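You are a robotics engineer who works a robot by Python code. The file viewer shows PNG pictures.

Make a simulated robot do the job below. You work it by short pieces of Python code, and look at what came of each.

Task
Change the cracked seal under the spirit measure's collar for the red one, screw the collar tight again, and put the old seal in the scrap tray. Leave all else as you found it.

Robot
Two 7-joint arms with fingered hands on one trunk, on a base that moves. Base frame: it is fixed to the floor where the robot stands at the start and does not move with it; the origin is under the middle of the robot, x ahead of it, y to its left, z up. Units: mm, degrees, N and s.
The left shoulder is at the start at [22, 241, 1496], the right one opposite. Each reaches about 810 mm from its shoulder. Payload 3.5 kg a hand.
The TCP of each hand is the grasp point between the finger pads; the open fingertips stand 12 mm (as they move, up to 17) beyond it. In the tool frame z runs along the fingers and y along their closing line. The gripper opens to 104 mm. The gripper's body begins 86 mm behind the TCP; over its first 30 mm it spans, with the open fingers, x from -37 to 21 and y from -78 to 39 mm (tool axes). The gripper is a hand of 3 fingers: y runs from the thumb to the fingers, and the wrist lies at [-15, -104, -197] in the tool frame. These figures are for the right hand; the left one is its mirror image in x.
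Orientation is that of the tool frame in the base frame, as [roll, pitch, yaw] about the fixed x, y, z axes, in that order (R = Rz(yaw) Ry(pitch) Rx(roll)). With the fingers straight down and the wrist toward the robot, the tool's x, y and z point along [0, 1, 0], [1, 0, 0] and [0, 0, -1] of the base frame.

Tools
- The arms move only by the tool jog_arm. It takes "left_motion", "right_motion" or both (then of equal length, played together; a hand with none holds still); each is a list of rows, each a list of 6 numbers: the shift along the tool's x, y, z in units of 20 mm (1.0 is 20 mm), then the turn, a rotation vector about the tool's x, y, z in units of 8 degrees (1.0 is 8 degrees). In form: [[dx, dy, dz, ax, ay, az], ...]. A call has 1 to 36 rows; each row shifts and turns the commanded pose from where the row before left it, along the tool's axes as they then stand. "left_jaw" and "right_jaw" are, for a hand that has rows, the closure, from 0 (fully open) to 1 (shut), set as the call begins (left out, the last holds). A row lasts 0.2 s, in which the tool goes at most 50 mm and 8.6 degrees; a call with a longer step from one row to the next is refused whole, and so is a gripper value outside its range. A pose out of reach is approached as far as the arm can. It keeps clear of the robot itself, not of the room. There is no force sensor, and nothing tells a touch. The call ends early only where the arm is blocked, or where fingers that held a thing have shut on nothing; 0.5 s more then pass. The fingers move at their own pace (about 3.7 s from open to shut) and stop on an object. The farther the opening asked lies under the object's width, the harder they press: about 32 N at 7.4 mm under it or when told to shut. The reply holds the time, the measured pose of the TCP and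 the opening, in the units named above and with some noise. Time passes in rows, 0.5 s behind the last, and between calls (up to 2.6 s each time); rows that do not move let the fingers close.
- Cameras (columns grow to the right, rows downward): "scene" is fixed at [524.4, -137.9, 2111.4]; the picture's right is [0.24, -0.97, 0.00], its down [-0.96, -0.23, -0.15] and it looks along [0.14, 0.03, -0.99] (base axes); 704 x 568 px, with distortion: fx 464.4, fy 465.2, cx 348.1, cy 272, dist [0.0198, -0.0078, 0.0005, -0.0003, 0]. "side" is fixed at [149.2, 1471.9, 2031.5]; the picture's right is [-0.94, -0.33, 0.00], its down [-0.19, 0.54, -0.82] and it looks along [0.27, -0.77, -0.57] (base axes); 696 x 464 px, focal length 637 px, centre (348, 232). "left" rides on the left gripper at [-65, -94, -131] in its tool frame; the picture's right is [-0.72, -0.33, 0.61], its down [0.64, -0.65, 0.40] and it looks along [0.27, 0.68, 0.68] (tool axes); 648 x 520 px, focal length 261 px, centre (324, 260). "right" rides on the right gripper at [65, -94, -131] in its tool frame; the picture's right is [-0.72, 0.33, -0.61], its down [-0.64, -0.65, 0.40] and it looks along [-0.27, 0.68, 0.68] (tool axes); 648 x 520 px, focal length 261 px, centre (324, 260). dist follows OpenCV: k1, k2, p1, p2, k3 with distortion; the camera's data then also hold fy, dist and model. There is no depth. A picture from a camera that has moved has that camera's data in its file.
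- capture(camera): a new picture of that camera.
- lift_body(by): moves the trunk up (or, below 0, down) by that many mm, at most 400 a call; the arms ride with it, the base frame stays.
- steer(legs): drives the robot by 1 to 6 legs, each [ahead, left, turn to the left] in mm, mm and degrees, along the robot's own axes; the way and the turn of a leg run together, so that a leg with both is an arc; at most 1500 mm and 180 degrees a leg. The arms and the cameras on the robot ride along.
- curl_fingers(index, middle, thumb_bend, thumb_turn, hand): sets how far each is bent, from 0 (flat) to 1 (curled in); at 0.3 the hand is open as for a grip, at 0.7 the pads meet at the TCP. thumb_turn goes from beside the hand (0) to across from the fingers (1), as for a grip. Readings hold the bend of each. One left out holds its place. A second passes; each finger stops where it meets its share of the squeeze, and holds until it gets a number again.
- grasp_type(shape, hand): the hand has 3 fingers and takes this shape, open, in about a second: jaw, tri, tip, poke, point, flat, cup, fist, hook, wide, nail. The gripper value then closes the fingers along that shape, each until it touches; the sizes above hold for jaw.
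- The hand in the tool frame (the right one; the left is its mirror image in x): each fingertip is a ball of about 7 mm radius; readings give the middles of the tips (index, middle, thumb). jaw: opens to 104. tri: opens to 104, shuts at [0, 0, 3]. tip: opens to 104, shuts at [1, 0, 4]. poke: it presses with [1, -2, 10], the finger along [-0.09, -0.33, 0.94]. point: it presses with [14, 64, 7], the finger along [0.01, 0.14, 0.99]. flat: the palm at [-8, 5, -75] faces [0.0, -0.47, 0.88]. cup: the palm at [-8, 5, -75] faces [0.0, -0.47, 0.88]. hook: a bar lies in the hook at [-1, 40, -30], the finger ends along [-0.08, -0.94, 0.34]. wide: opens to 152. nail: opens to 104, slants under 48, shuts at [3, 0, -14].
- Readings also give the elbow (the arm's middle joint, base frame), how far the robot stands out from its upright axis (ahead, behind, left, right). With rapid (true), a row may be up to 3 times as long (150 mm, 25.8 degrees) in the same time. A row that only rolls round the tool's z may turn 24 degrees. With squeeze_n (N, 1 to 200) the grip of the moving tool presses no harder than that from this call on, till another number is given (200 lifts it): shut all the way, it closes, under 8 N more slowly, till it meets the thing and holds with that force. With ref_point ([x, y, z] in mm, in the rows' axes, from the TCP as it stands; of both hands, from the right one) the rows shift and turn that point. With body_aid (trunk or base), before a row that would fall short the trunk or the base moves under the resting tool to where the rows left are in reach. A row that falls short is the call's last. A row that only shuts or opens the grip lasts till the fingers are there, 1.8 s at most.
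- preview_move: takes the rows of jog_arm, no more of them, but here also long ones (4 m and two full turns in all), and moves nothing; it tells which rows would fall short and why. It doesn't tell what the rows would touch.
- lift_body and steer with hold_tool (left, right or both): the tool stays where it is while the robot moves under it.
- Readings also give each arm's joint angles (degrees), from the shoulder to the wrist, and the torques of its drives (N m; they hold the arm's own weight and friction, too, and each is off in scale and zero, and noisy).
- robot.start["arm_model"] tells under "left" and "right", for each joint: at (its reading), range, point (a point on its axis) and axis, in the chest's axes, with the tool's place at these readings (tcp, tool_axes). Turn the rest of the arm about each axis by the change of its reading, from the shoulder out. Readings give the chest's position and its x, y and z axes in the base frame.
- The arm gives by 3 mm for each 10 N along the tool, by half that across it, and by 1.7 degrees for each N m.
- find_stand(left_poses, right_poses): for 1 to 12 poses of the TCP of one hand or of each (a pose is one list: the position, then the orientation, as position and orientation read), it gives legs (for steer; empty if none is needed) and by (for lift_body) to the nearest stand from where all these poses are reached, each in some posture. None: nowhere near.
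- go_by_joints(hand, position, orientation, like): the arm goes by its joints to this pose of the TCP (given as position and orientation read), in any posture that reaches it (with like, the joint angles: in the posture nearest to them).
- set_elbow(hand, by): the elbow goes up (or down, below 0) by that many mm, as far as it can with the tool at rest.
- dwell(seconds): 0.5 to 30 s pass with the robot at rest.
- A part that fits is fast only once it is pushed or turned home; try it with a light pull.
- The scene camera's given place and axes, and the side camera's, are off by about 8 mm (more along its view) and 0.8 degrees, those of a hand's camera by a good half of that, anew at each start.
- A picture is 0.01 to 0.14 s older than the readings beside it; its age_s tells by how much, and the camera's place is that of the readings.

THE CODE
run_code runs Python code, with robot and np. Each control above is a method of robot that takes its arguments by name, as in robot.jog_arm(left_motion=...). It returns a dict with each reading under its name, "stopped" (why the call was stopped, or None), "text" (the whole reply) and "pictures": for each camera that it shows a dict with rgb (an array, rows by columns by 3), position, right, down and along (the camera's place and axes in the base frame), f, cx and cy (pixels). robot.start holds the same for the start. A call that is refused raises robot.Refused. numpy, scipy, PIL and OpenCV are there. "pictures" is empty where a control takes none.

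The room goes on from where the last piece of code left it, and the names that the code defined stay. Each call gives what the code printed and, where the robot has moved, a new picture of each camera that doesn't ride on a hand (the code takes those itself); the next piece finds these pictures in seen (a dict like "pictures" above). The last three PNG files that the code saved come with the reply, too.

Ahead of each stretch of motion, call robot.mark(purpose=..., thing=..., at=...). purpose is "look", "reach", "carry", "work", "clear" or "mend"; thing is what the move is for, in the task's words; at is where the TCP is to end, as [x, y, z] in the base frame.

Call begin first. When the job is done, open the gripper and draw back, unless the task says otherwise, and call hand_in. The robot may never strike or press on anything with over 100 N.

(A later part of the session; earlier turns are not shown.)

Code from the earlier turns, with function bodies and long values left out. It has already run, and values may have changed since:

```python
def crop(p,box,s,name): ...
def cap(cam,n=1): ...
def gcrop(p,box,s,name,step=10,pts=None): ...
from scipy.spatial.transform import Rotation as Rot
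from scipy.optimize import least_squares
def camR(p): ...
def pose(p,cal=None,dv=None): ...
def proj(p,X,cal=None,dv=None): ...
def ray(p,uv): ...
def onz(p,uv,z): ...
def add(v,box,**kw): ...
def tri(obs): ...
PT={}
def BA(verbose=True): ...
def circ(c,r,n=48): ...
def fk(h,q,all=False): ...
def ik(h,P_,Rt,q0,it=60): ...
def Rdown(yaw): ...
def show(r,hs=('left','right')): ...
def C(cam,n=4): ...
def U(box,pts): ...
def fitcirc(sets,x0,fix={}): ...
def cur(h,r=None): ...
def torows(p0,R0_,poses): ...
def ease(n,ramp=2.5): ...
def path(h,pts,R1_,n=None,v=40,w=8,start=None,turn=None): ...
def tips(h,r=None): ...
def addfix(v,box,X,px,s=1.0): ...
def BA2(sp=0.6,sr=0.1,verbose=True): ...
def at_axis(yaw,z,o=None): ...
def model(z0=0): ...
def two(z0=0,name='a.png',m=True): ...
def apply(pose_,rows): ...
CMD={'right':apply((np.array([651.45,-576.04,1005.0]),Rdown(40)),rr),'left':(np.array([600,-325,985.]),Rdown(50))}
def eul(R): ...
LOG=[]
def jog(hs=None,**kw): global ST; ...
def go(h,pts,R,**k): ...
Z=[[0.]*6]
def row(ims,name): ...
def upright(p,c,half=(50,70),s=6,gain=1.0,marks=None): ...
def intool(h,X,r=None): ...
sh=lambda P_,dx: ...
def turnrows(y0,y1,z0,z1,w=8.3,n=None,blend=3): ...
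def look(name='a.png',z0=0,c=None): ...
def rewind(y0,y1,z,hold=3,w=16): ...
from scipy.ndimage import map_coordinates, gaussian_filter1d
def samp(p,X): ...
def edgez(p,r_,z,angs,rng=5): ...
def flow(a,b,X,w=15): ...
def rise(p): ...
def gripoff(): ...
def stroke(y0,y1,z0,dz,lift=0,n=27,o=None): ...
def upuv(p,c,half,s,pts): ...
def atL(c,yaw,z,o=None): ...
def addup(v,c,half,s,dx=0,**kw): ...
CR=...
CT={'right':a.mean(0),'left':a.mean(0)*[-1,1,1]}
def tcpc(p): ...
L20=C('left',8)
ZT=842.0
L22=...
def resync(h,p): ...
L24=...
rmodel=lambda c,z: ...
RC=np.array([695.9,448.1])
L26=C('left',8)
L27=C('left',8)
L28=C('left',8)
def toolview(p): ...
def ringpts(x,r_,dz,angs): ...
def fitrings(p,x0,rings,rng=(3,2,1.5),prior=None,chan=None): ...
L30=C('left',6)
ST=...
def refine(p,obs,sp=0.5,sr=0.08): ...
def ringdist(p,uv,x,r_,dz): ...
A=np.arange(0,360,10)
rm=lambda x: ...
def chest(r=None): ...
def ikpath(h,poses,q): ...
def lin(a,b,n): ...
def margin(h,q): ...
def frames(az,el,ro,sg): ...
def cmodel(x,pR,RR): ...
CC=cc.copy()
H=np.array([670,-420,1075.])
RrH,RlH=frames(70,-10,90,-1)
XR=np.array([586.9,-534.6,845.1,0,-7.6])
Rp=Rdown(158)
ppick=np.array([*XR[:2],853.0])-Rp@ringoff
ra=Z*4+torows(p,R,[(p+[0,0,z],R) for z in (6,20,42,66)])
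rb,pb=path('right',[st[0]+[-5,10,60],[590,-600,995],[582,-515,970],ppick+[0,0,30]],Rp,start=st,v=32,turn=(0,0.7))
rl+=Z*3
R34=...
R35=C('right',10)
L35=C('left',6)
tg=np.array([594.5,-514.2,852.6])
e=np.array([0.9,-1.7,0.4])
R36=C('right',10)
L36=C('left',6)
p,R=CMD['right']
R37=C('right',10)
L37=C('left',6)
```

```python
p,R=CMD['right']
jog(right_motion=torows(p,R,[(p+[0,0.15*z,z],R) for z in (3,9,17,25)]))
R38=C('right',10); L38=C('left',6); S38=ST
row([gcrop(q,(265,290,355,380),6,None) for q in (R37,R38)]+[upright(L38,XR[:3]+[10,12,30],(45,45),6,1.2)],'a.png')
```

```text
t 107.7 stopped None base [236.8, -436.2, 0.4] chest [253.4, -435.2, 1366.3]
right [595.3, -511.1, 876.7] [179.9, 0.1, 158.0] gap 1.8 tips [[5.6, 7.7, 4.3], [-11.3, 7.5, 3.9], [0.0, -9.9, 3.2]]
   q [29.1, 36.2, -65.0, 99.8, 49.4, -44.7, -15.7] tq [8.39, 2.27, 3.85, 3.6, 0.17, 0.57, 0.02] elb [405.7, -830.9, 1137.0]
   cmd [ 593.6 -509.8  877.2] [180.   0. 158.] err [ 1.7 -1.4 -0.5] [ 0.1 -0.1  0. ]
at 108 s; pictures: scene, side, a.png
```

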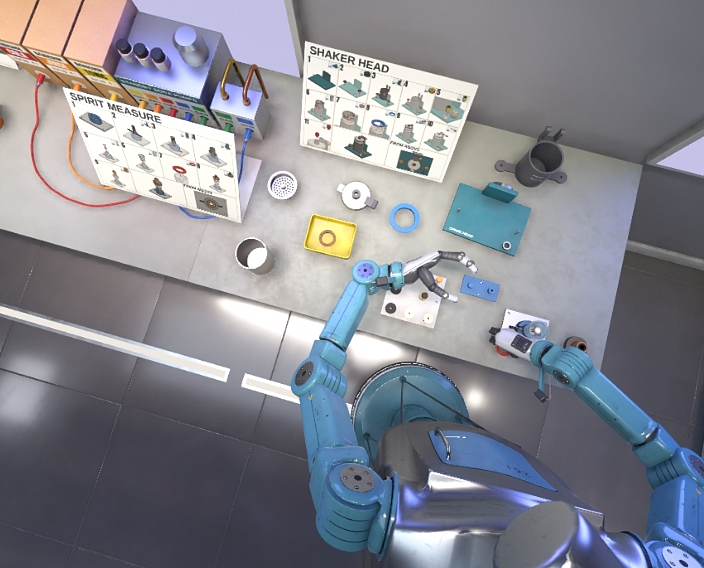

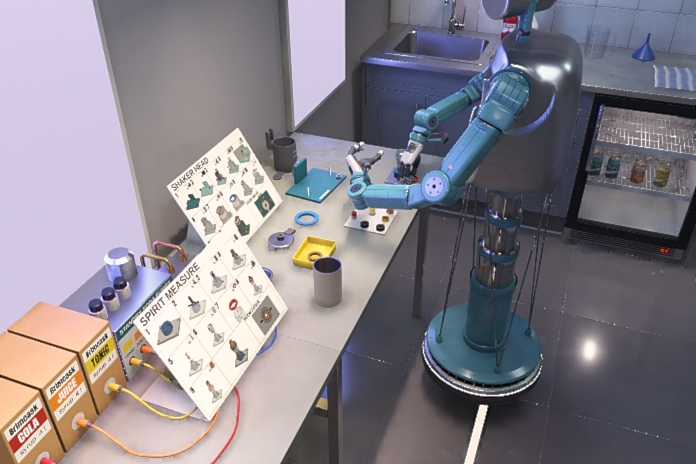

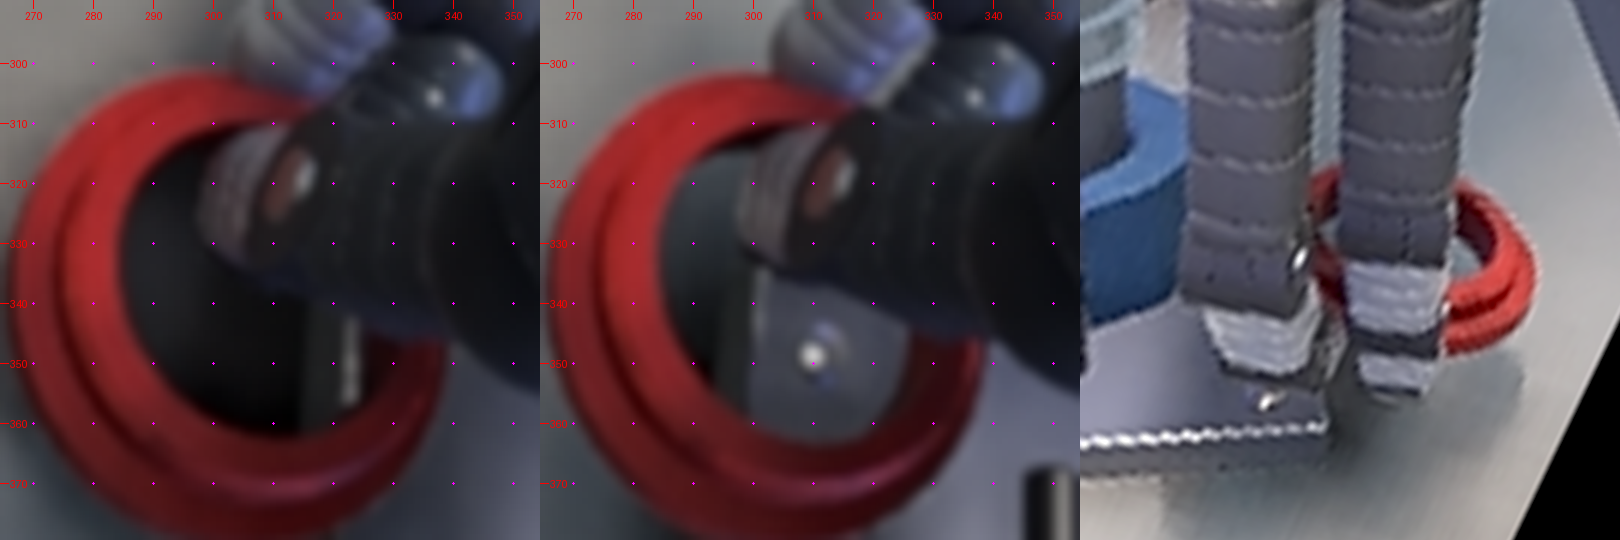

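```python
inv_r=[(23.7,0,range(-120,25,5)),(23.7,-3.5,list(range(45,70,5))+list(range(-165,-140,5))),(15.9,-8,range(-110,25,5)),(15.9,0,list(range(50,70,5))+list(range(-165,-140,5)))]
for q in(R37,R38):
    tv=toolview(q); x,qq=fitrings(tv,[-1,-20,6,5,-5],inv_r,rng=(4,2.5,1.5)); print(x,qq)
xin=x
im=gcrop(tv,(255,290,355,390),9,'a.png',pts=proj(tv,np.vstack([ringpts(x,23.7,0,A),ringpts(x,20.6,-3.5,A),ringpts(x,15.9,-8,A),ringpts(x,15.9,0,A)])))
Rin=Rot.from_rotvec(np.radians([x[3],x[4],0])).as_matrix()
print('tips in ring frame',[(round(float(np.hypot(*v[:2])),1),round(float(v[2]),1)) for v in (np.array(ST['right_fingertips'])-x[:3])@Rin])
RrH2=RrH@Rin.T; prH=H-RrH2@(x[:3]+Rin@[0,0,-2])
p,R=CMD['right']
rr,pr_=path('right',[p+[0,10,70],[630,-470,1085],prH],RrH2,start=CMD['right'],v=22,w=6.5,turn=(0.3,1))
print(np.array([np.r_[q,q+R_@[-15,-104,-197],q+R_@[-15,-65,-140],q+R_@[65,-94,-131]] for q,R_ in pr_]))
print(robot.preview_move(right_motion=rr)['text'])
```

```text
[ -0.5 -20.9   5.5   2.7  -9.7] 0.26
[  0.1 -21.5   5.1   3.4  -8.1] 0.2
tips in ring frame [(29.5, -3.3), (31.1, -1.3), (11.4, -2.6)]
[[ 593.6 -509.1  881.6  568.6 -611.2 1078.6  583.2 -575.  1021.6  498.1 -571.9 1012.6]
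 [ 593.8 -507.6  891.6  568.7 -609.7 1088.6  583.4 -573.5 1031.6  498.3 -570.4 1022.6]
 [ 594.3 -505.5  905.5  569.3 -607.5 1102.5  583.9 -571.4 1045.5  498.9 -568.3 1036.5]
 [ 595.3 -503.3  919.3  570.2 -605.3 1116.3  584.8 -569.2 1059.3  499.8 -566.1 1050.3]
 [ 596.5 -501.   933.1  571.5 -603.  1130.1  586.1 -566.8 1073.1  501.  -563.8 1064.1]
 [ 598.1 -498.5  946.8  573.1 -600.6 1143.8  587.7 -564.4 1086.8  502.7 -561.4 1077.8]
 [ 600.1 -496.1  960.5  573.5 -604.6 1153.8  588.5 -566.6 1098.1  503.6 -563.4 1088.4]
 [ 602.4 -493.5  974.1  571.2 -621.9 1154.   587.5 -578.1 1103.2  502.8 -574.6 1091.2]
 [ 605.1 -490.8  987.6  569.8 -637.6 1152.1  587.2 -588.6 1106.6  502.9 -584.6 1092.5]
 [ 608.  -488.1 1001.   569.5 -651.5 1148.2  587.7 -597.9 1108.6  503.8 -593.1 1092.3]
 [ 611.4 -485.2 1014.4  570.2 -663.5 1142.4  589.  -605.9 1109.2  505.6 -600.1 1090.9]
 [ 615.1 -482.1 1027.5  572.1 -673.1 1134.9  591.2 -612.1 1108.5  508.4 -605.1 1088.3]
 [ 619.5 -478.  1040.2  575.5 -679.5 1125.6  594.6 -616.  1106.4  512.4 -607.5 1084.4]
 [ 624.7 -472.9 1052.2  580.3 -682.6 1114.7  599.4 -617.3 1102.8  517.7 -607.2 1079.3]
 [ 630.7 -466.7 1063.3  586.8 -682.2 1102.1  605.5 -615.8 1097.7  524.4 -604.  1072.9]
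 [ 637.5 -459.4 1073.1  594.8 -678.1 1087.9  612.9 -611.5 1091.   532.5 -597.7 1065. ]
 [ 645.  -451.  1081.5  604.3 -670.3 1072.   621.6 -604.3 1082.6  541.9 -588.6 1055.7]
 [ 653.1 -441.7 1088.2  615.2 -659.2 1054.6  631.3 -594.5 1072.6  552.3 -576.6 1045. ]
 [ 661.6 -431.7 1093.1  627.1 -644.8 1035.9  642.  -582.2 1061.   563.7 -562.2 1033. ]
 [ 667.8 -424.2 1095.7  636.3 -632.6 1021.8  650.1 -571.9 1051.9  572.3 -550.4 1023.7]
 [ 670.6 -420.8 1096.6  640.5 -626.7 1015.5  653.9 -567.1 1047.7  576.2 -544.8 1019.5]]
every row is in reach
right fingertips at the last pose, as now bent (base frame): [[667.0, -416.0, 1103.0], [683.0, -419.0, 1103.0], [671.0, -420.0, 1086.0]]
at 108 s; pictures: scene, side, a.png
```

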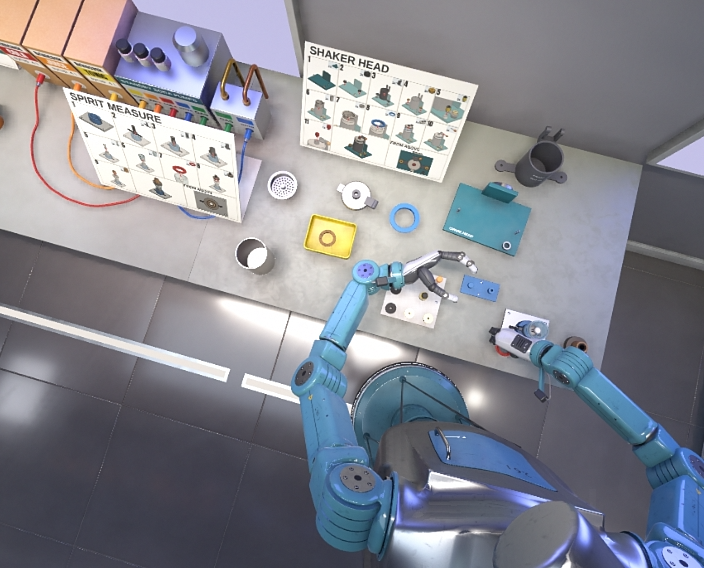

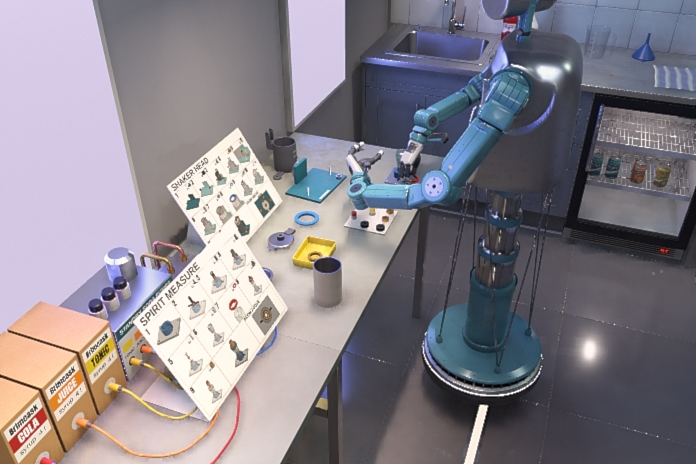

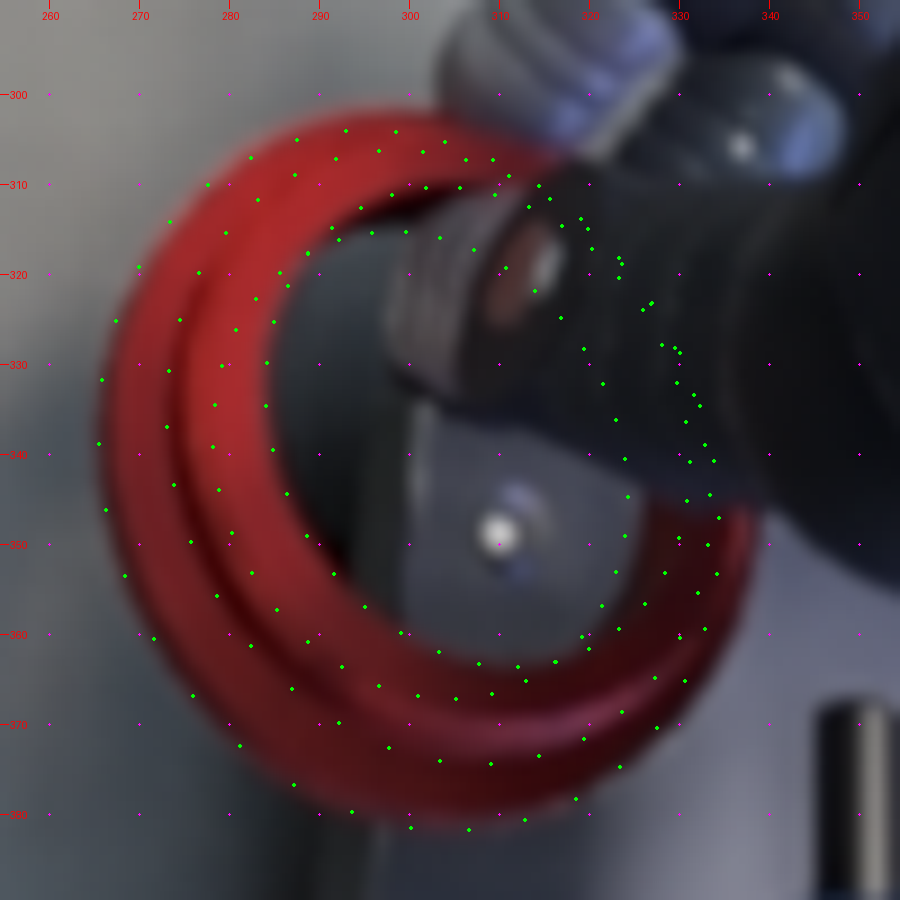

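```python
robot.mark(purpose='mend',thing="red seal",at=prH.tolist())
jog(('left','right'),right_motion=rr)
R39=C('right',10); L39=C('left',10); S39=ST
x,qq=fitrings(toolview(R39),xin,inv_r,rng=(3,2,1.5)); print(x,qq)
def best(h,p):
    a,Ra=cur(h); b,Rb=tcpc(p); return (a+b)/2,Rot.from_matrix([Ra,Rb]).mean().as_matrix()
pR,RR=best('right',R39)
W_=pR+np.vstack([ringpts(x,23.7,0,A),ringpts(x,15.9,0,A)])@RR.T
row([upright(L39,H,(50,55),8,1.1,W_),upright(R39,H,(50,55),8,1.2,np.vstack([W_,tips('left')]))],'a.png')
```

```text
t 112.6 stopped None base [236.8, -436.2, 0.4] chest [253.4, -435.2, 1366.3]
left [694.8, -351.2, 1062.3] [0.8, 80.0, -109.2] gap 64.1 tips [[-6.7, 39.3, 4.4], [10.7, 38.4, 4.3], [-0.2, -41.6, 3.1]]
   q [25.6, 22.9, -31.9, 60.6, 140.6, -63.2, -17.0] tq [9.79, 1.73, 2.21, 3.42, 0.94, -0.51, -0.08] elb [406.3, -93.4, 1114.3]
right [671.9, -422.7, 1096.6] [96.6, -1.2, 167.9] gap 1.4 tips [[5.6, 7.7, 4.3], [-11.3, 7.5, 3.9], [0.0, -9.7, 3.6]]
   q [18.1, 9.8, -24.6, 70.2, 143.6, -67.3, -114.3] tq [8.24, -0.13, 1.46, 4.79, 0.5, -0.17, 0.13] elb [381.9, -715.0, 1082.7]
   cmd [ 670.6 -420.8 1096.6] [ 96.6  -1.2 168. ] err [ 1.3 -1.9  0. ] [-0.   0.  -0.1]
[ -0.1 -19.8   6.3   0.1 -13.5] 0.12
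at 113 s; pictures: scene, side, a.png
```

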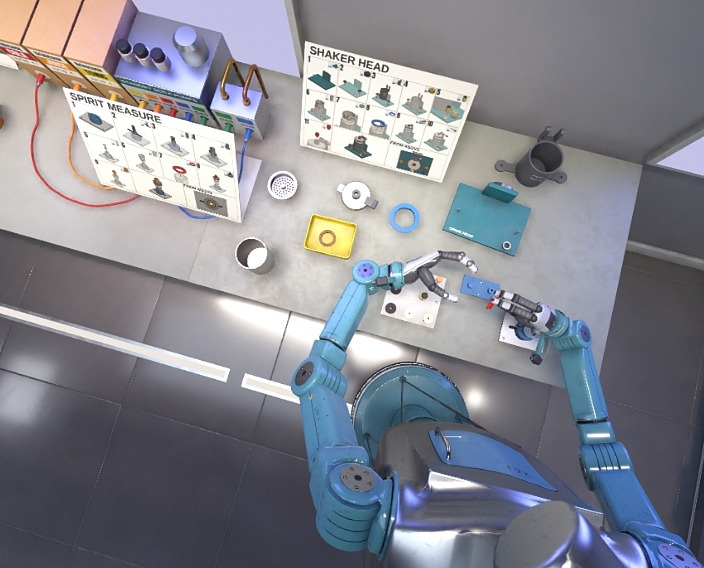

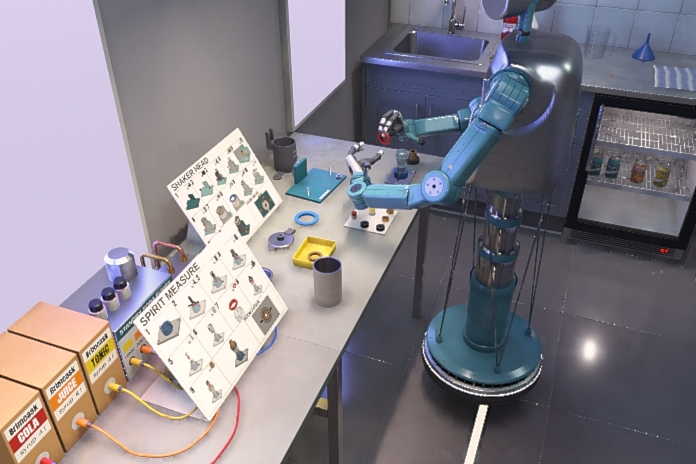

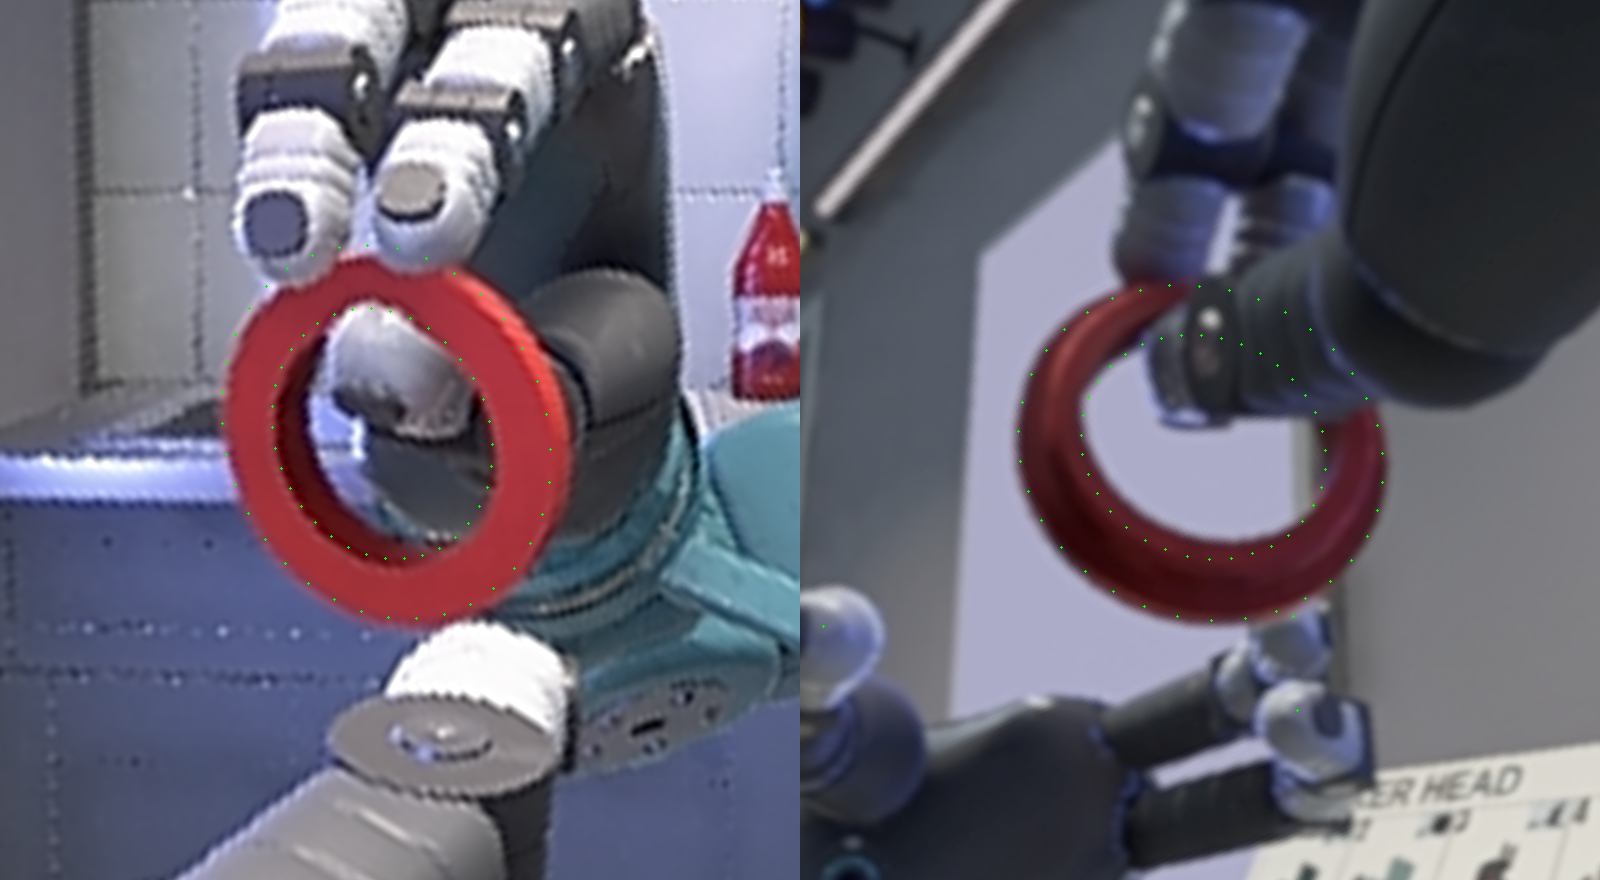

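```python
def viewin(p,hand_pose,frame):
    h=p['cam']; ph,Rh=hand_pose; pf,Rf=frame; q={k:p[k] for k in('rgb','f','cx','cy','cam')}
    q['position']=Rf.T@(ph+Rh@CT[h]-pf); q['right'],q['down'],q['along']=(Rf.T@Rh@CR[h]).T; return q
def edges(p,x,rings,w):
    im=p['rgb'].astype(float); E=[]
    for r_,dz,angs in rings:
        angs=np.array(angs,float); uv=proj(p,ringpts(x,r_,dz,angs)); t=proj(p,ringpts(x,r_,dz,angs+1))-uv; t/=np.linalg.norm(t,axis=1)[:,None]; nrm=np.c_[-t[:,1],t[:,0]]
        s=np.arange(-w-2,w+2.01,0.1); Q=uv[:,None]+s[None,:,None]*nrm[:,None]; v=0
        for k in(-1,0,1):
            QQ=Q+k*t[:,None]; v=v+np.stack([map_coordinates(im[...,c],[QQ[...,1],QQ[...,0]],order=1) for c in range(3)],-1)
        g=np.linalg.norm(gaussian_filter1d(v,5,axis=1,order=1),axis=2); g[:,np.abs(s)>w]=0
        E.append((p,r_,dz,angs,uv+s[g.argmax(1)][:,None]*nrm,nrm))
    return E
def fitmulti(sets,x0,rng=(3,2,1.5),prior=None):
    x=np.array(x0,float)
    for w in rng:
        E=sum([edges(p,x,rings,w) for p,rings in sets],[])
        def f(y):
            r=[((proj(p,ringpts(y,r_,dz,a))-e)*n).sum(1)/0.3 for p,r_,dz,a,e,n in E]
            if prior is not None: r.append((y-np.array(x0))/np.array(prior))
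            return np.concatenate(r)
        s=least_squares(f,x,loss='cauchy'); x=s.x
    return x,round(float(np.median(np.abs(s.fun))*0.3),2)
PR=best('right',R39); PL=best('left',L39)
lv=viewin(L39,PL,PR); rv=toolview(R39)
d=lv['position']-x[:3]; a0=np.degrees(np.arctan2(d[1],d[0])); print(a0,PL[0])
l_r=[(23.7,0,list(range(135,265,5))+list(range(-40,-15,5))),(23.7,-4,range(10,55,5)),(15.9,0,range(140,400,5)),(15.9,-8,range(185,265,5))]
r_r=[(23.7,0,range(-120,25,5)),(23.7,-4,list(range(45,70,5))+list(range(-160,-140,5))),(15.9,-8,range(-110,25,5)),(15.9,0,list(range(50,70,5))+list(range(-160,-140,5)))]
print(fitmulti([(lv,l_r)],x)); print(fitmulti([(rv,r_r)],x))
x2,qq=fitmulti([(lv,l_r),(rv,r_r)],x); print(x2,qq)
W_=PR[0]+np.vstack([ringpts(x2,23.7,0,A),ringpts(x2,23.7,-4,A),ringpts(x2,15.9,0,A),ringpts(x2,15.9,-8,A)])@PR[1].T
WO=(np.zeros(3),np.eye(3))
row([upright(viewin(L39,PL,WO),H,(35,35),11,1.1,W_),upright(viewin(R39,PR,WO),H,(35,35),11,1.4,W_)],'a.png')
```

```text
37.39772808965473 [ 694.9 -351.3 1061.3]
(array([  0.8, -19.6,   7.4,   1.3, -14.1]), 0.11)
(array([ -0.3, -19.8,   6.7,   0.5, -13.5]), 0.11)
[  0.2 -20.1   5.6   0.2 -13.6] 0.17
at 113 s; pictures: a.png
```

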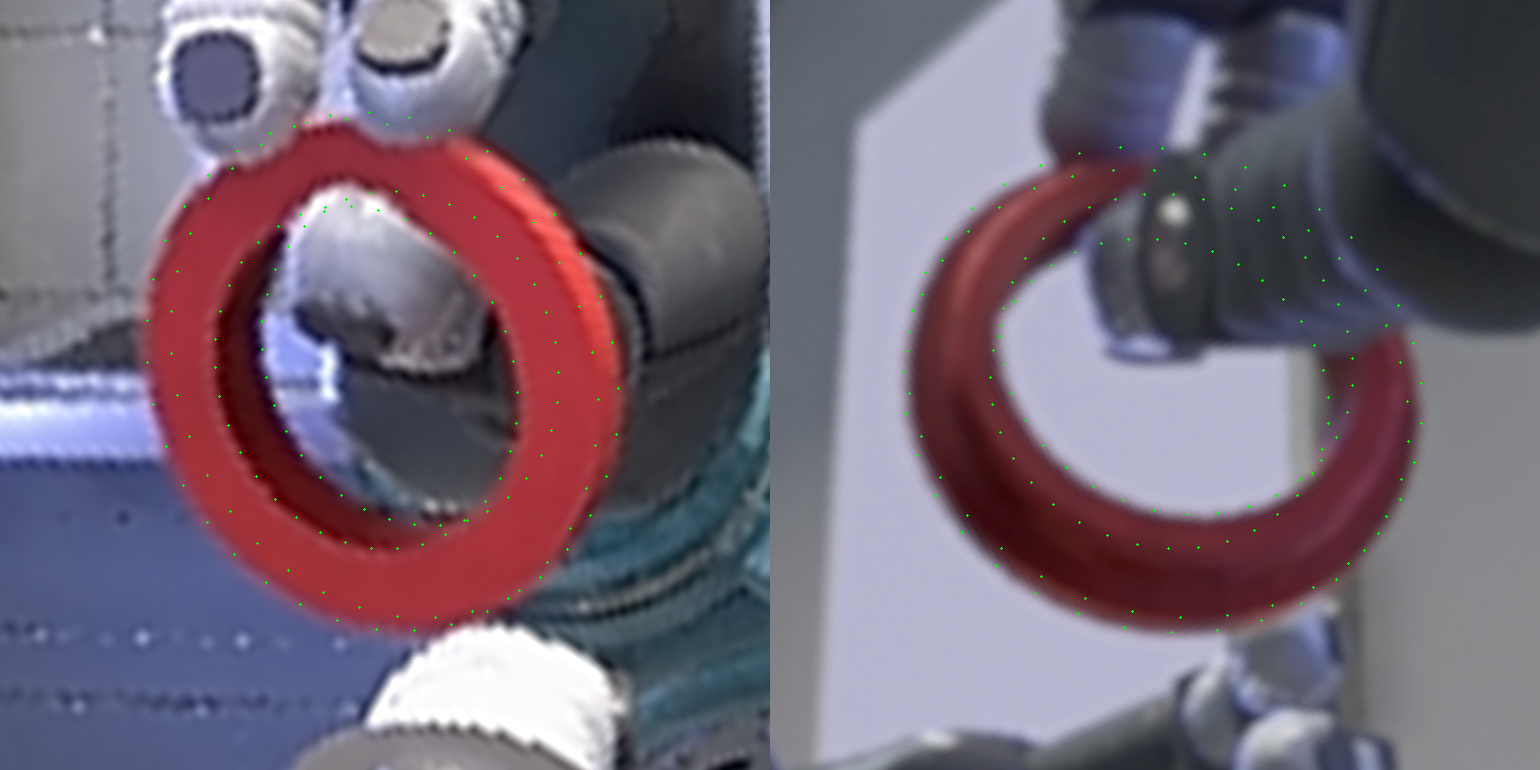

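```python
xs=np.array([0.3,-19.8,6.5,0.6,-13.7])
def ringworld(x,PR):
    return PR[0]+PR[1]@x[:3],PR[1]@Rot.from_rotvec(np.radians([x[3],x[4],0])).as_matrix()
def leftgrasp(x,PR):
    c,Rw=ringworld(x,PR); z=-Rw[:,2]; y=RlH[:,1]-z*(z@RlH[:,1]); y/=np.linalg.norm(y)
    Rl=np.c_[np.cross(y,z),y,z]@Rot.from_rotvec(np.radians([-1.0,0,0])).as_matrix()
    return c-Rl@[0.8,-0.7,1.2],Rl
tg,Rl=leftgrasp(xs,PR); e=PL[0]-CMD['left'][0]; print(tg,e)
rl=go('left',[tg-e-Rl[:,2]*30,tg-e],Rl,n=7,turn=(0,0.6))
robot.mark(purpose='mend',thing="red seal",at=tg.tolist())
jog(('left','right'),left_motion=rl,left_jaw=0.44)
def meas():
    global PR,PL,lv,rv
    Lp=C('left',10);Rq=C('right',10); PR=best('right',Rq); PL=best('left',Lp)
    lv=viewin(Lp,PL,PR); rv=toolview(Rq); return Lp,Rq
L40,R40=meas()
W_=PR[0]+np.vstack([ringpts(xs,23.7,0,A),ringpts(xs,23.7,-4,A),ringpts(xs,15.9,0,A),ringpts(xs,15.9,-8,A)])@PR[1].T
tl=PL[0]+np.array(ST['left_fingertips'])@PL[1].T
row([upright(viewin(L40,PL,WO),H,(50,50),8,1.1,np.vstack([W_,tl])),upright(viewin(R40,PR,WO),H,(50,50),8,1.4,np.vstack([W_,tl]))],'a.png')
c,Rw=ringworld(xs,PR); print((tl-c)@Rw)
```

```text
[ 673.3 -416.7 1076.5] [-0.9  0.7 -1.9]
t 114.9 stopped None base [236.8, -436.2, 0.4] chest [253.5, -435.2, 1365.8]
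left [673.9, -416.2, 1078.6] [5.8, 82.4, -109.0] gap 57.7 tips [[-6.3, 35.9, 4.1], [9.6, 37.3, 3.8], [0.0, -36.7, 3.1]]
   q [26.1, 21.1, -37.7, 69.6, 136.5, -55.8, -13.6] tq [9.27, 1.29, 2.49, 3.5, 0.96, -0.49, -0.13] elb [406.7, -99.7, 1110.6]
right [670.6, -421.7, 1097.2] [96.7, -1.2, 168.1] gap 1.4 tips [[5.6, 7.7, 4.3], [-11.3, 7.5, 3.9], [0.0, -9.7, 3.6]]
   q [17.9, 10.0, -24.6, 70.6, 143.5, -67.0, -114.1] tq [8.62, -0.62, 1.52, 4.64, 0.59, -0.21, 0.08] elb [385.2, -713.7, 1084.3]
   cmd [ 674.2 -417.4 1078.3] [   4.8   82.7 -110. ] err [-0.3  1.2  0.3] [-0.3 -0.  -0. ]
[[-37.6   8.6  -1.5]
 [-39.1  -7.3  -1.2]
 [ 35.    1.7  -1.5]]
at 115 s; pictures: scene, side, a.png
```

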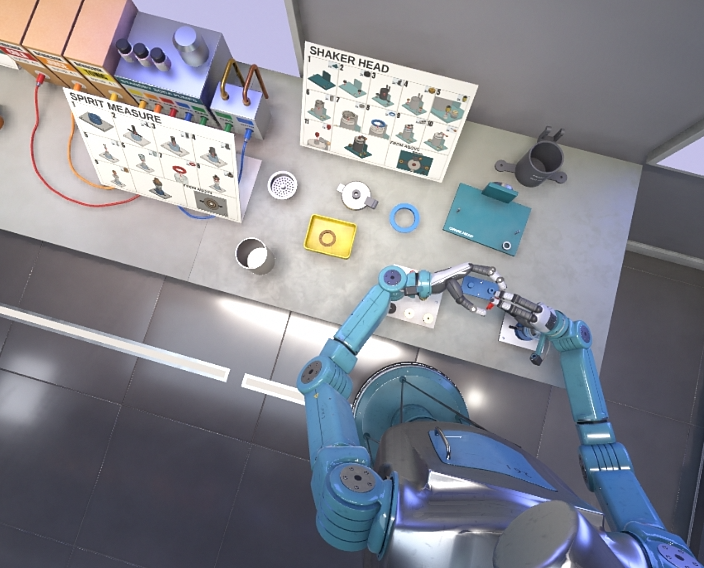

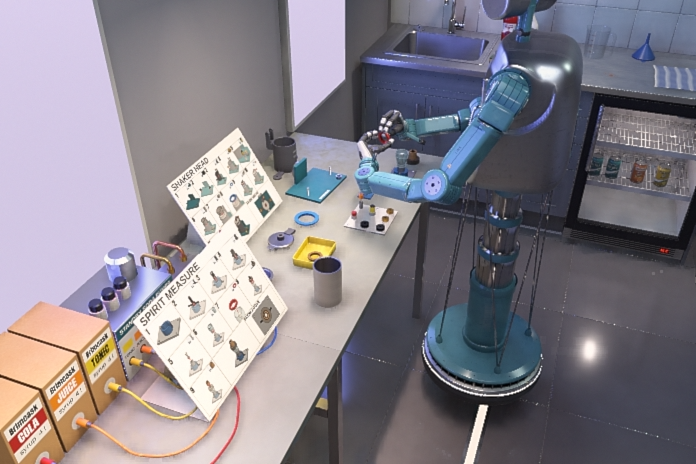

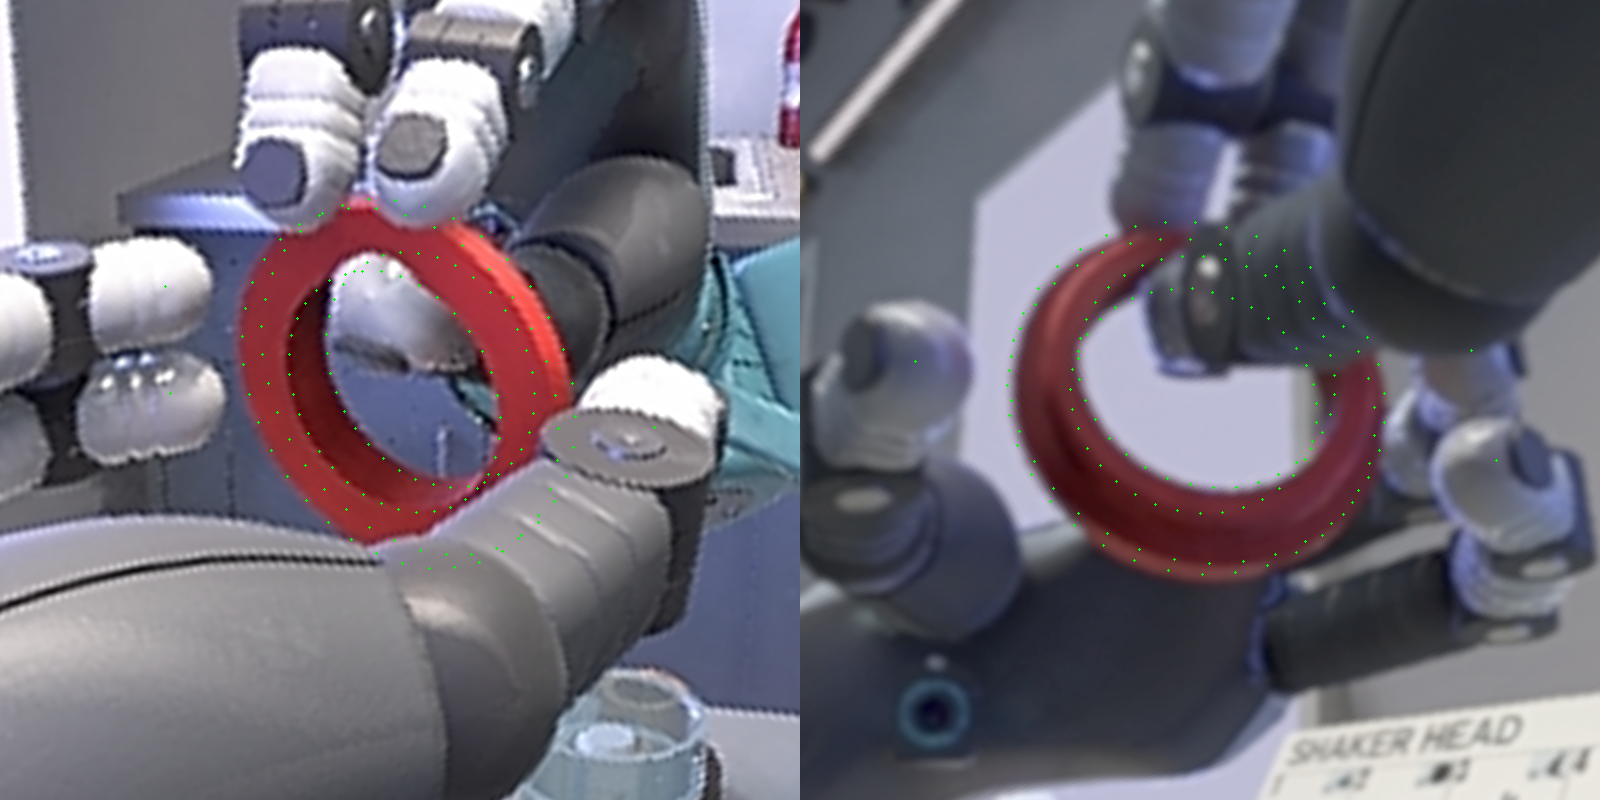

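```python
RO,RI=23.8,15.95
sr2=[(RO,0,list(range(-5,56,5))+list(range(120,245,5))),(RI,0,range(-5,235,5)),(RI,8,range(0,115,5)),(RO,4,range(180,245,5))]
sr3=[(RO,0,list(range(20,135,5))+list(range(215,245,5))),(RI,0,range(0,250,5)),(RI,8,range(10,115,5)),(RO,4,range(215,255,5))]
for n,p in(('L20',L20),('L22',L22),('L24',L24),('L26',L26),('L27',L27),('L28',L28),('L30',L30)):
    print(n,fitrings(toolview(p),[1,-0.5,3,0,0],sr2,rng=(3,2,1.5,1.2)))
print('L26 true',intool('left',[*RC,850],[l for l,_ in LOG if abs(l['time_s']-82.8)<0.06][0]))
print('L40',fitrings(toolview(L40),[1,-0.5,2,0,0],sr3,rng=(3,2,1.5,1.2)))
l_r=[(RO,0,list(range(135,250,5))),(RO,-4,range(15,55,5)),(RI,0,list(range(140,270,5))+list(range(20,60,5))),(RI,-8,range(165,260,5))]
r_r=[(RO,0,range(-50,25,5)),(RO,-4,list(range(45,70,5))),(RI,-8,range(-110,25,5)),(RI,0,list(range(50,70,5))+list(range(-160,-140,5)))]
for sets in([(lv,l_r)],[(rv,r_r)],[(lv,l_r),(rv,r_r)]):
    x3,qq=fitmulti(sets,xs); c,Rw=ringworld(x3,PR); print(x3,qq,'in left',PL[1].T@(c-PL[0]),'tips depth',((tl-c)@Rw)[:,2])
```

```text
L20 (array([ 3.1, -1.2,  1.3,  1.4, -1.7]), 0.28)
L22 (array([ 3.1, -1.6,  1. ,  1.2, -2.1]), 0.2)
L24 (array([ 2.2, -3.3, -1. ,  1.3, -0.2]), 0.2)
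L26 (array([ 1.6,  0.1,  2.6,  1. , -1.8]), 0.19)
L27 (array([ 1.8, -1.6,  2.2,  1. , -1.7]), 0.2)
L28 (array([ 2. , -1.3,  3.5, -0.5, -4.5]), 0.2)
L30 (array([ 2.6, -1. ,  5.3, -2.4, -4.6]), 0.2)
L26 true [1.3 1.1 3.8]
L40 (array([ 0.9, -2.5,  0.4,  1.7, -1.3]), 0.15)
[  0.8 -18.8   8.4   2.4 -14.5] 0.11 in left [ 0.9 -2.6  0.3] tips depth [-3.  -2.2 -3.7]
[ -0.4 -19.8   6.6   0.8 -14.1] 0.12 in left [ 2.  -1.1  1.8] tips depth [-1.5 -1.2 -2. ]
[ -0.2 -19.5   6.5   0.2 -14.5] 0.2 in left [ 1.7 -1.2  2. ] tips depth [-1.  -0.8 -2.1]
at 115 s; pictures: none, as the robot has not moved
```

```python
jog(('left','right'),left_motion=[[0.3/20,-0.3/20,0.5/20,0,0,0]]+Z*4,left_jaw=1.0,squeeze_n=8)
L41,R41=meas()
print('L41',fitrings(toolview(L41),[1,-2,0.4,0,0],sr3,rng=(3,2,1.5,1.2)))
tl=PL[0]+np.array(ST['left_fingertips'])@PL[1].T
x3,qq=fitmulti([(lv,l_r),(rv,r_r)],xs); c,Rw=ringworld(x3,PR); print(x3,qq,'in left',PL[1].T@(c-PL[0]),'tips',((tl-c)@Rw))
row([upright(viewin(L41,PL,WO),H,(50,50),8,1.1),upright(viewin(R41,PR,WO),H,(50,50),8,1.4)],'a.png')
```

```text
t 116.9 stopped None base [236.8, -436.2, 0.4] chest [253.5, -435.2, 1365.8]
left [674.1, -415.9, 1078.7] [5.8, 82.5, -108.9] gap 38.3 tips [[-6.6, 26.4, 4.3], [11.1, 26.3, 4.1], [0.1, -28.8, 3.0]]
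   q [26.1, 21.1, -37.7, 69.5, 136.6, -55.8, -13.6] tq [9.52, 0.83, 2.08, 3.62, 0.81, -0.49, -0.11] elb [406.7, -99.7, 1110.6]
right [670.5, -421.8, 1097.2] [96.7, -1.2, 168.1] gap 1.4 tips [[5.6, 7.7, 4.3], [-11.3, 7.5, 3.9], [0.2, -10.1, 3.0]]
   q [17.9, 10.0, -24.6, 70.7, 143.5, -67.1, -114.1] tq [8.75, -0.41, 1.52, 4.64, 0.62, -0.16, 0.07] elb [379.1, -716.7, 1084.0]
   cmd [ 673.7 -417.8 1078.1] [   4.8   82.7 -110. ] err [0.4 1.9 0.6] [-0.2 -0.1  0.1]
L41 (array([ 1.1, -2.2,  1.8, -1.2, -2.4]), 0.19)
[ -0.2 -19.4   5.7   1.5 -11.9] 0.21 in left [ 1.7 -1.1  3.2] tips [[-27.4   8.5  -1.7]
 [-27.4  -9.2  -1.2]
 [ 27.7   1.5   0.6]]
at 117 s; pictures: scene, side, a.png
```

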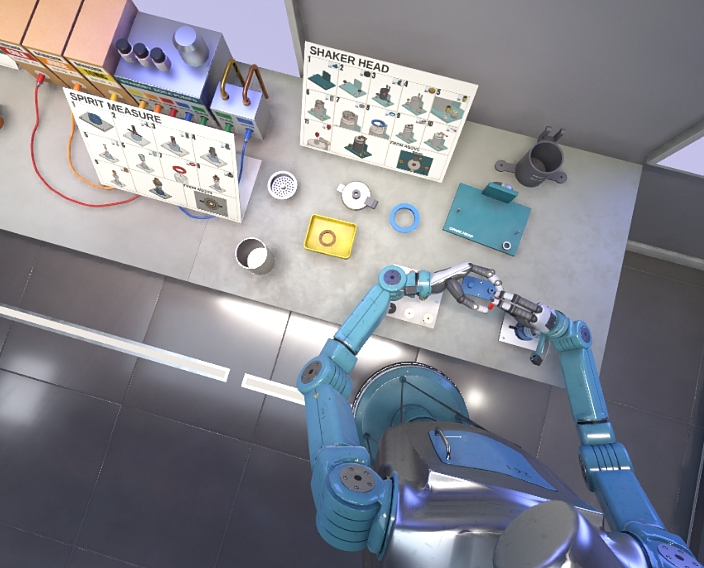

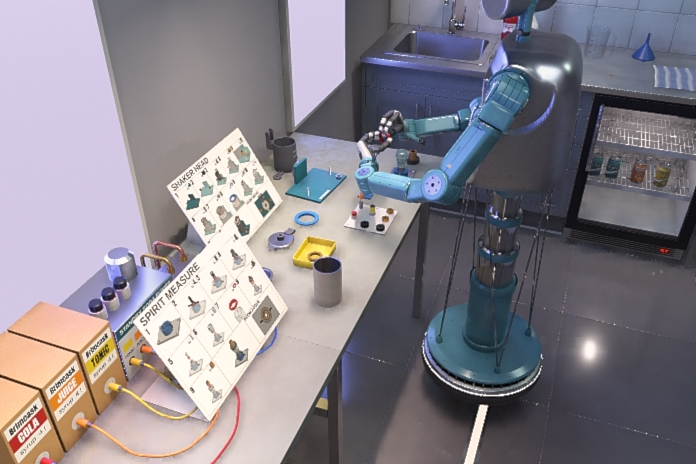

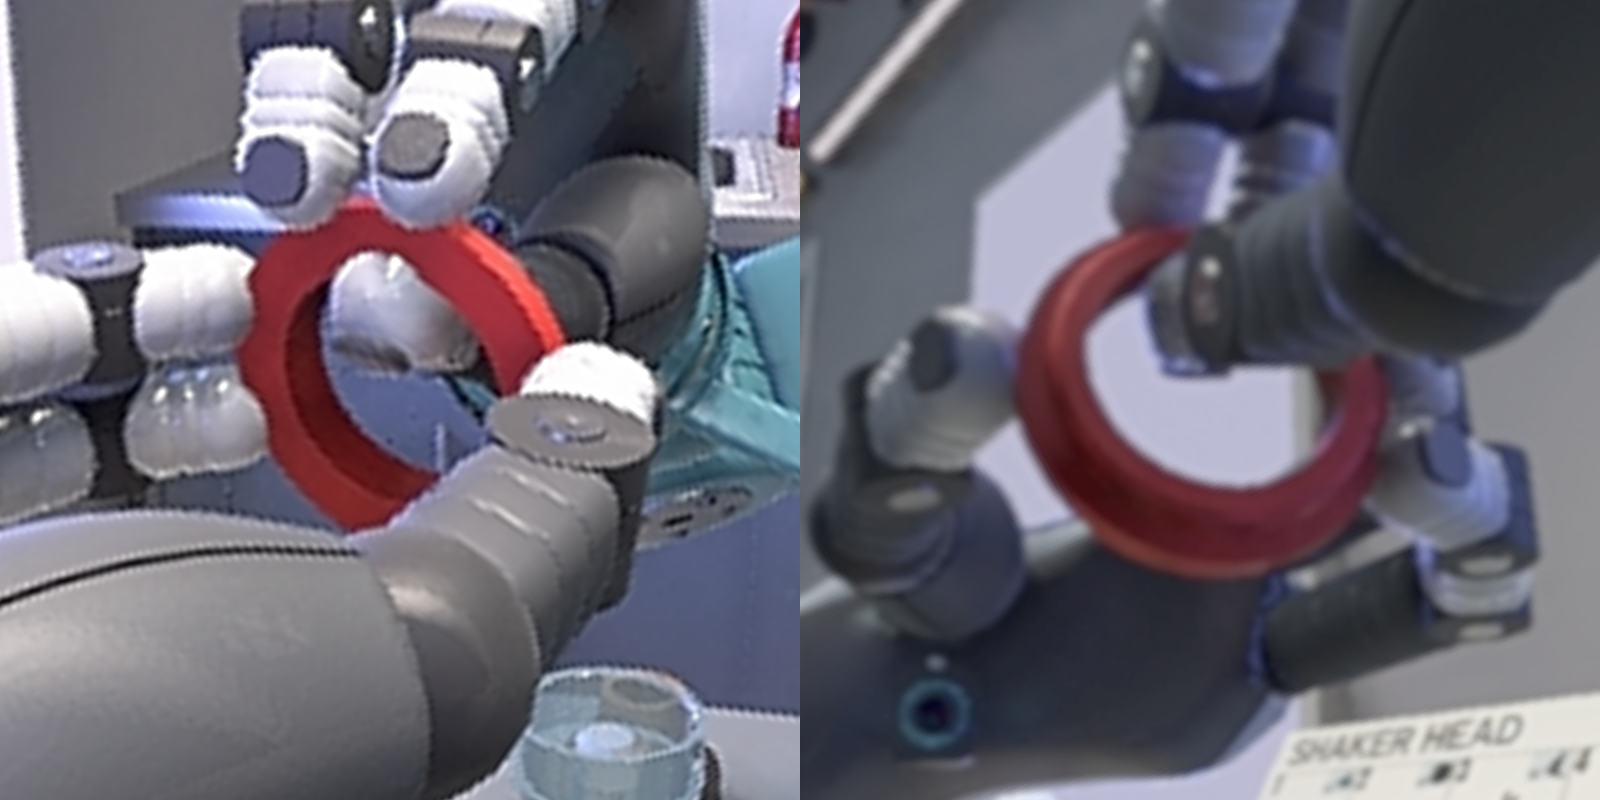

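```python
def ballmarks(p,c,r_=7):
    R,t=pose(p); a=c-t; a/=np.linalg.norm(a); u=np.cross(a,[0,0,1]); u/=np.linalg.norm(u); v=np.cross(a,u); g=np.radians(np.arange(0,360,15))
    return np.vstack([c+r_*(np.cos(g)[:,None]*u+np.sin(g)[:,None]*v),c])
lw=viewin(L41,PL,WO); rw=viewin(R41,PR,WO)
W_=PR[0]+np.vstack([ringpts(x3,RO,0,np.arange(0,360,4)),ringpts(x3,RO,-4,np.arange(0,360,4))])@PR[1].T
row([upright(v,c,(40,35),10,1.4,np.vstack([W_]+[ballmarks(v,t) for t in tl])) for v in(lw,rw)],'a.png')
row([gcrop(p,(280,255,365,380),6,None) for p in (L22,L27,L41)],'b.png')
row([gcrop(p,(235,300,345,410),7,None) for p in (R40,R41)],'c.png')
```

```text
at 117 s; pictures: a.png, b.png, c.png
```

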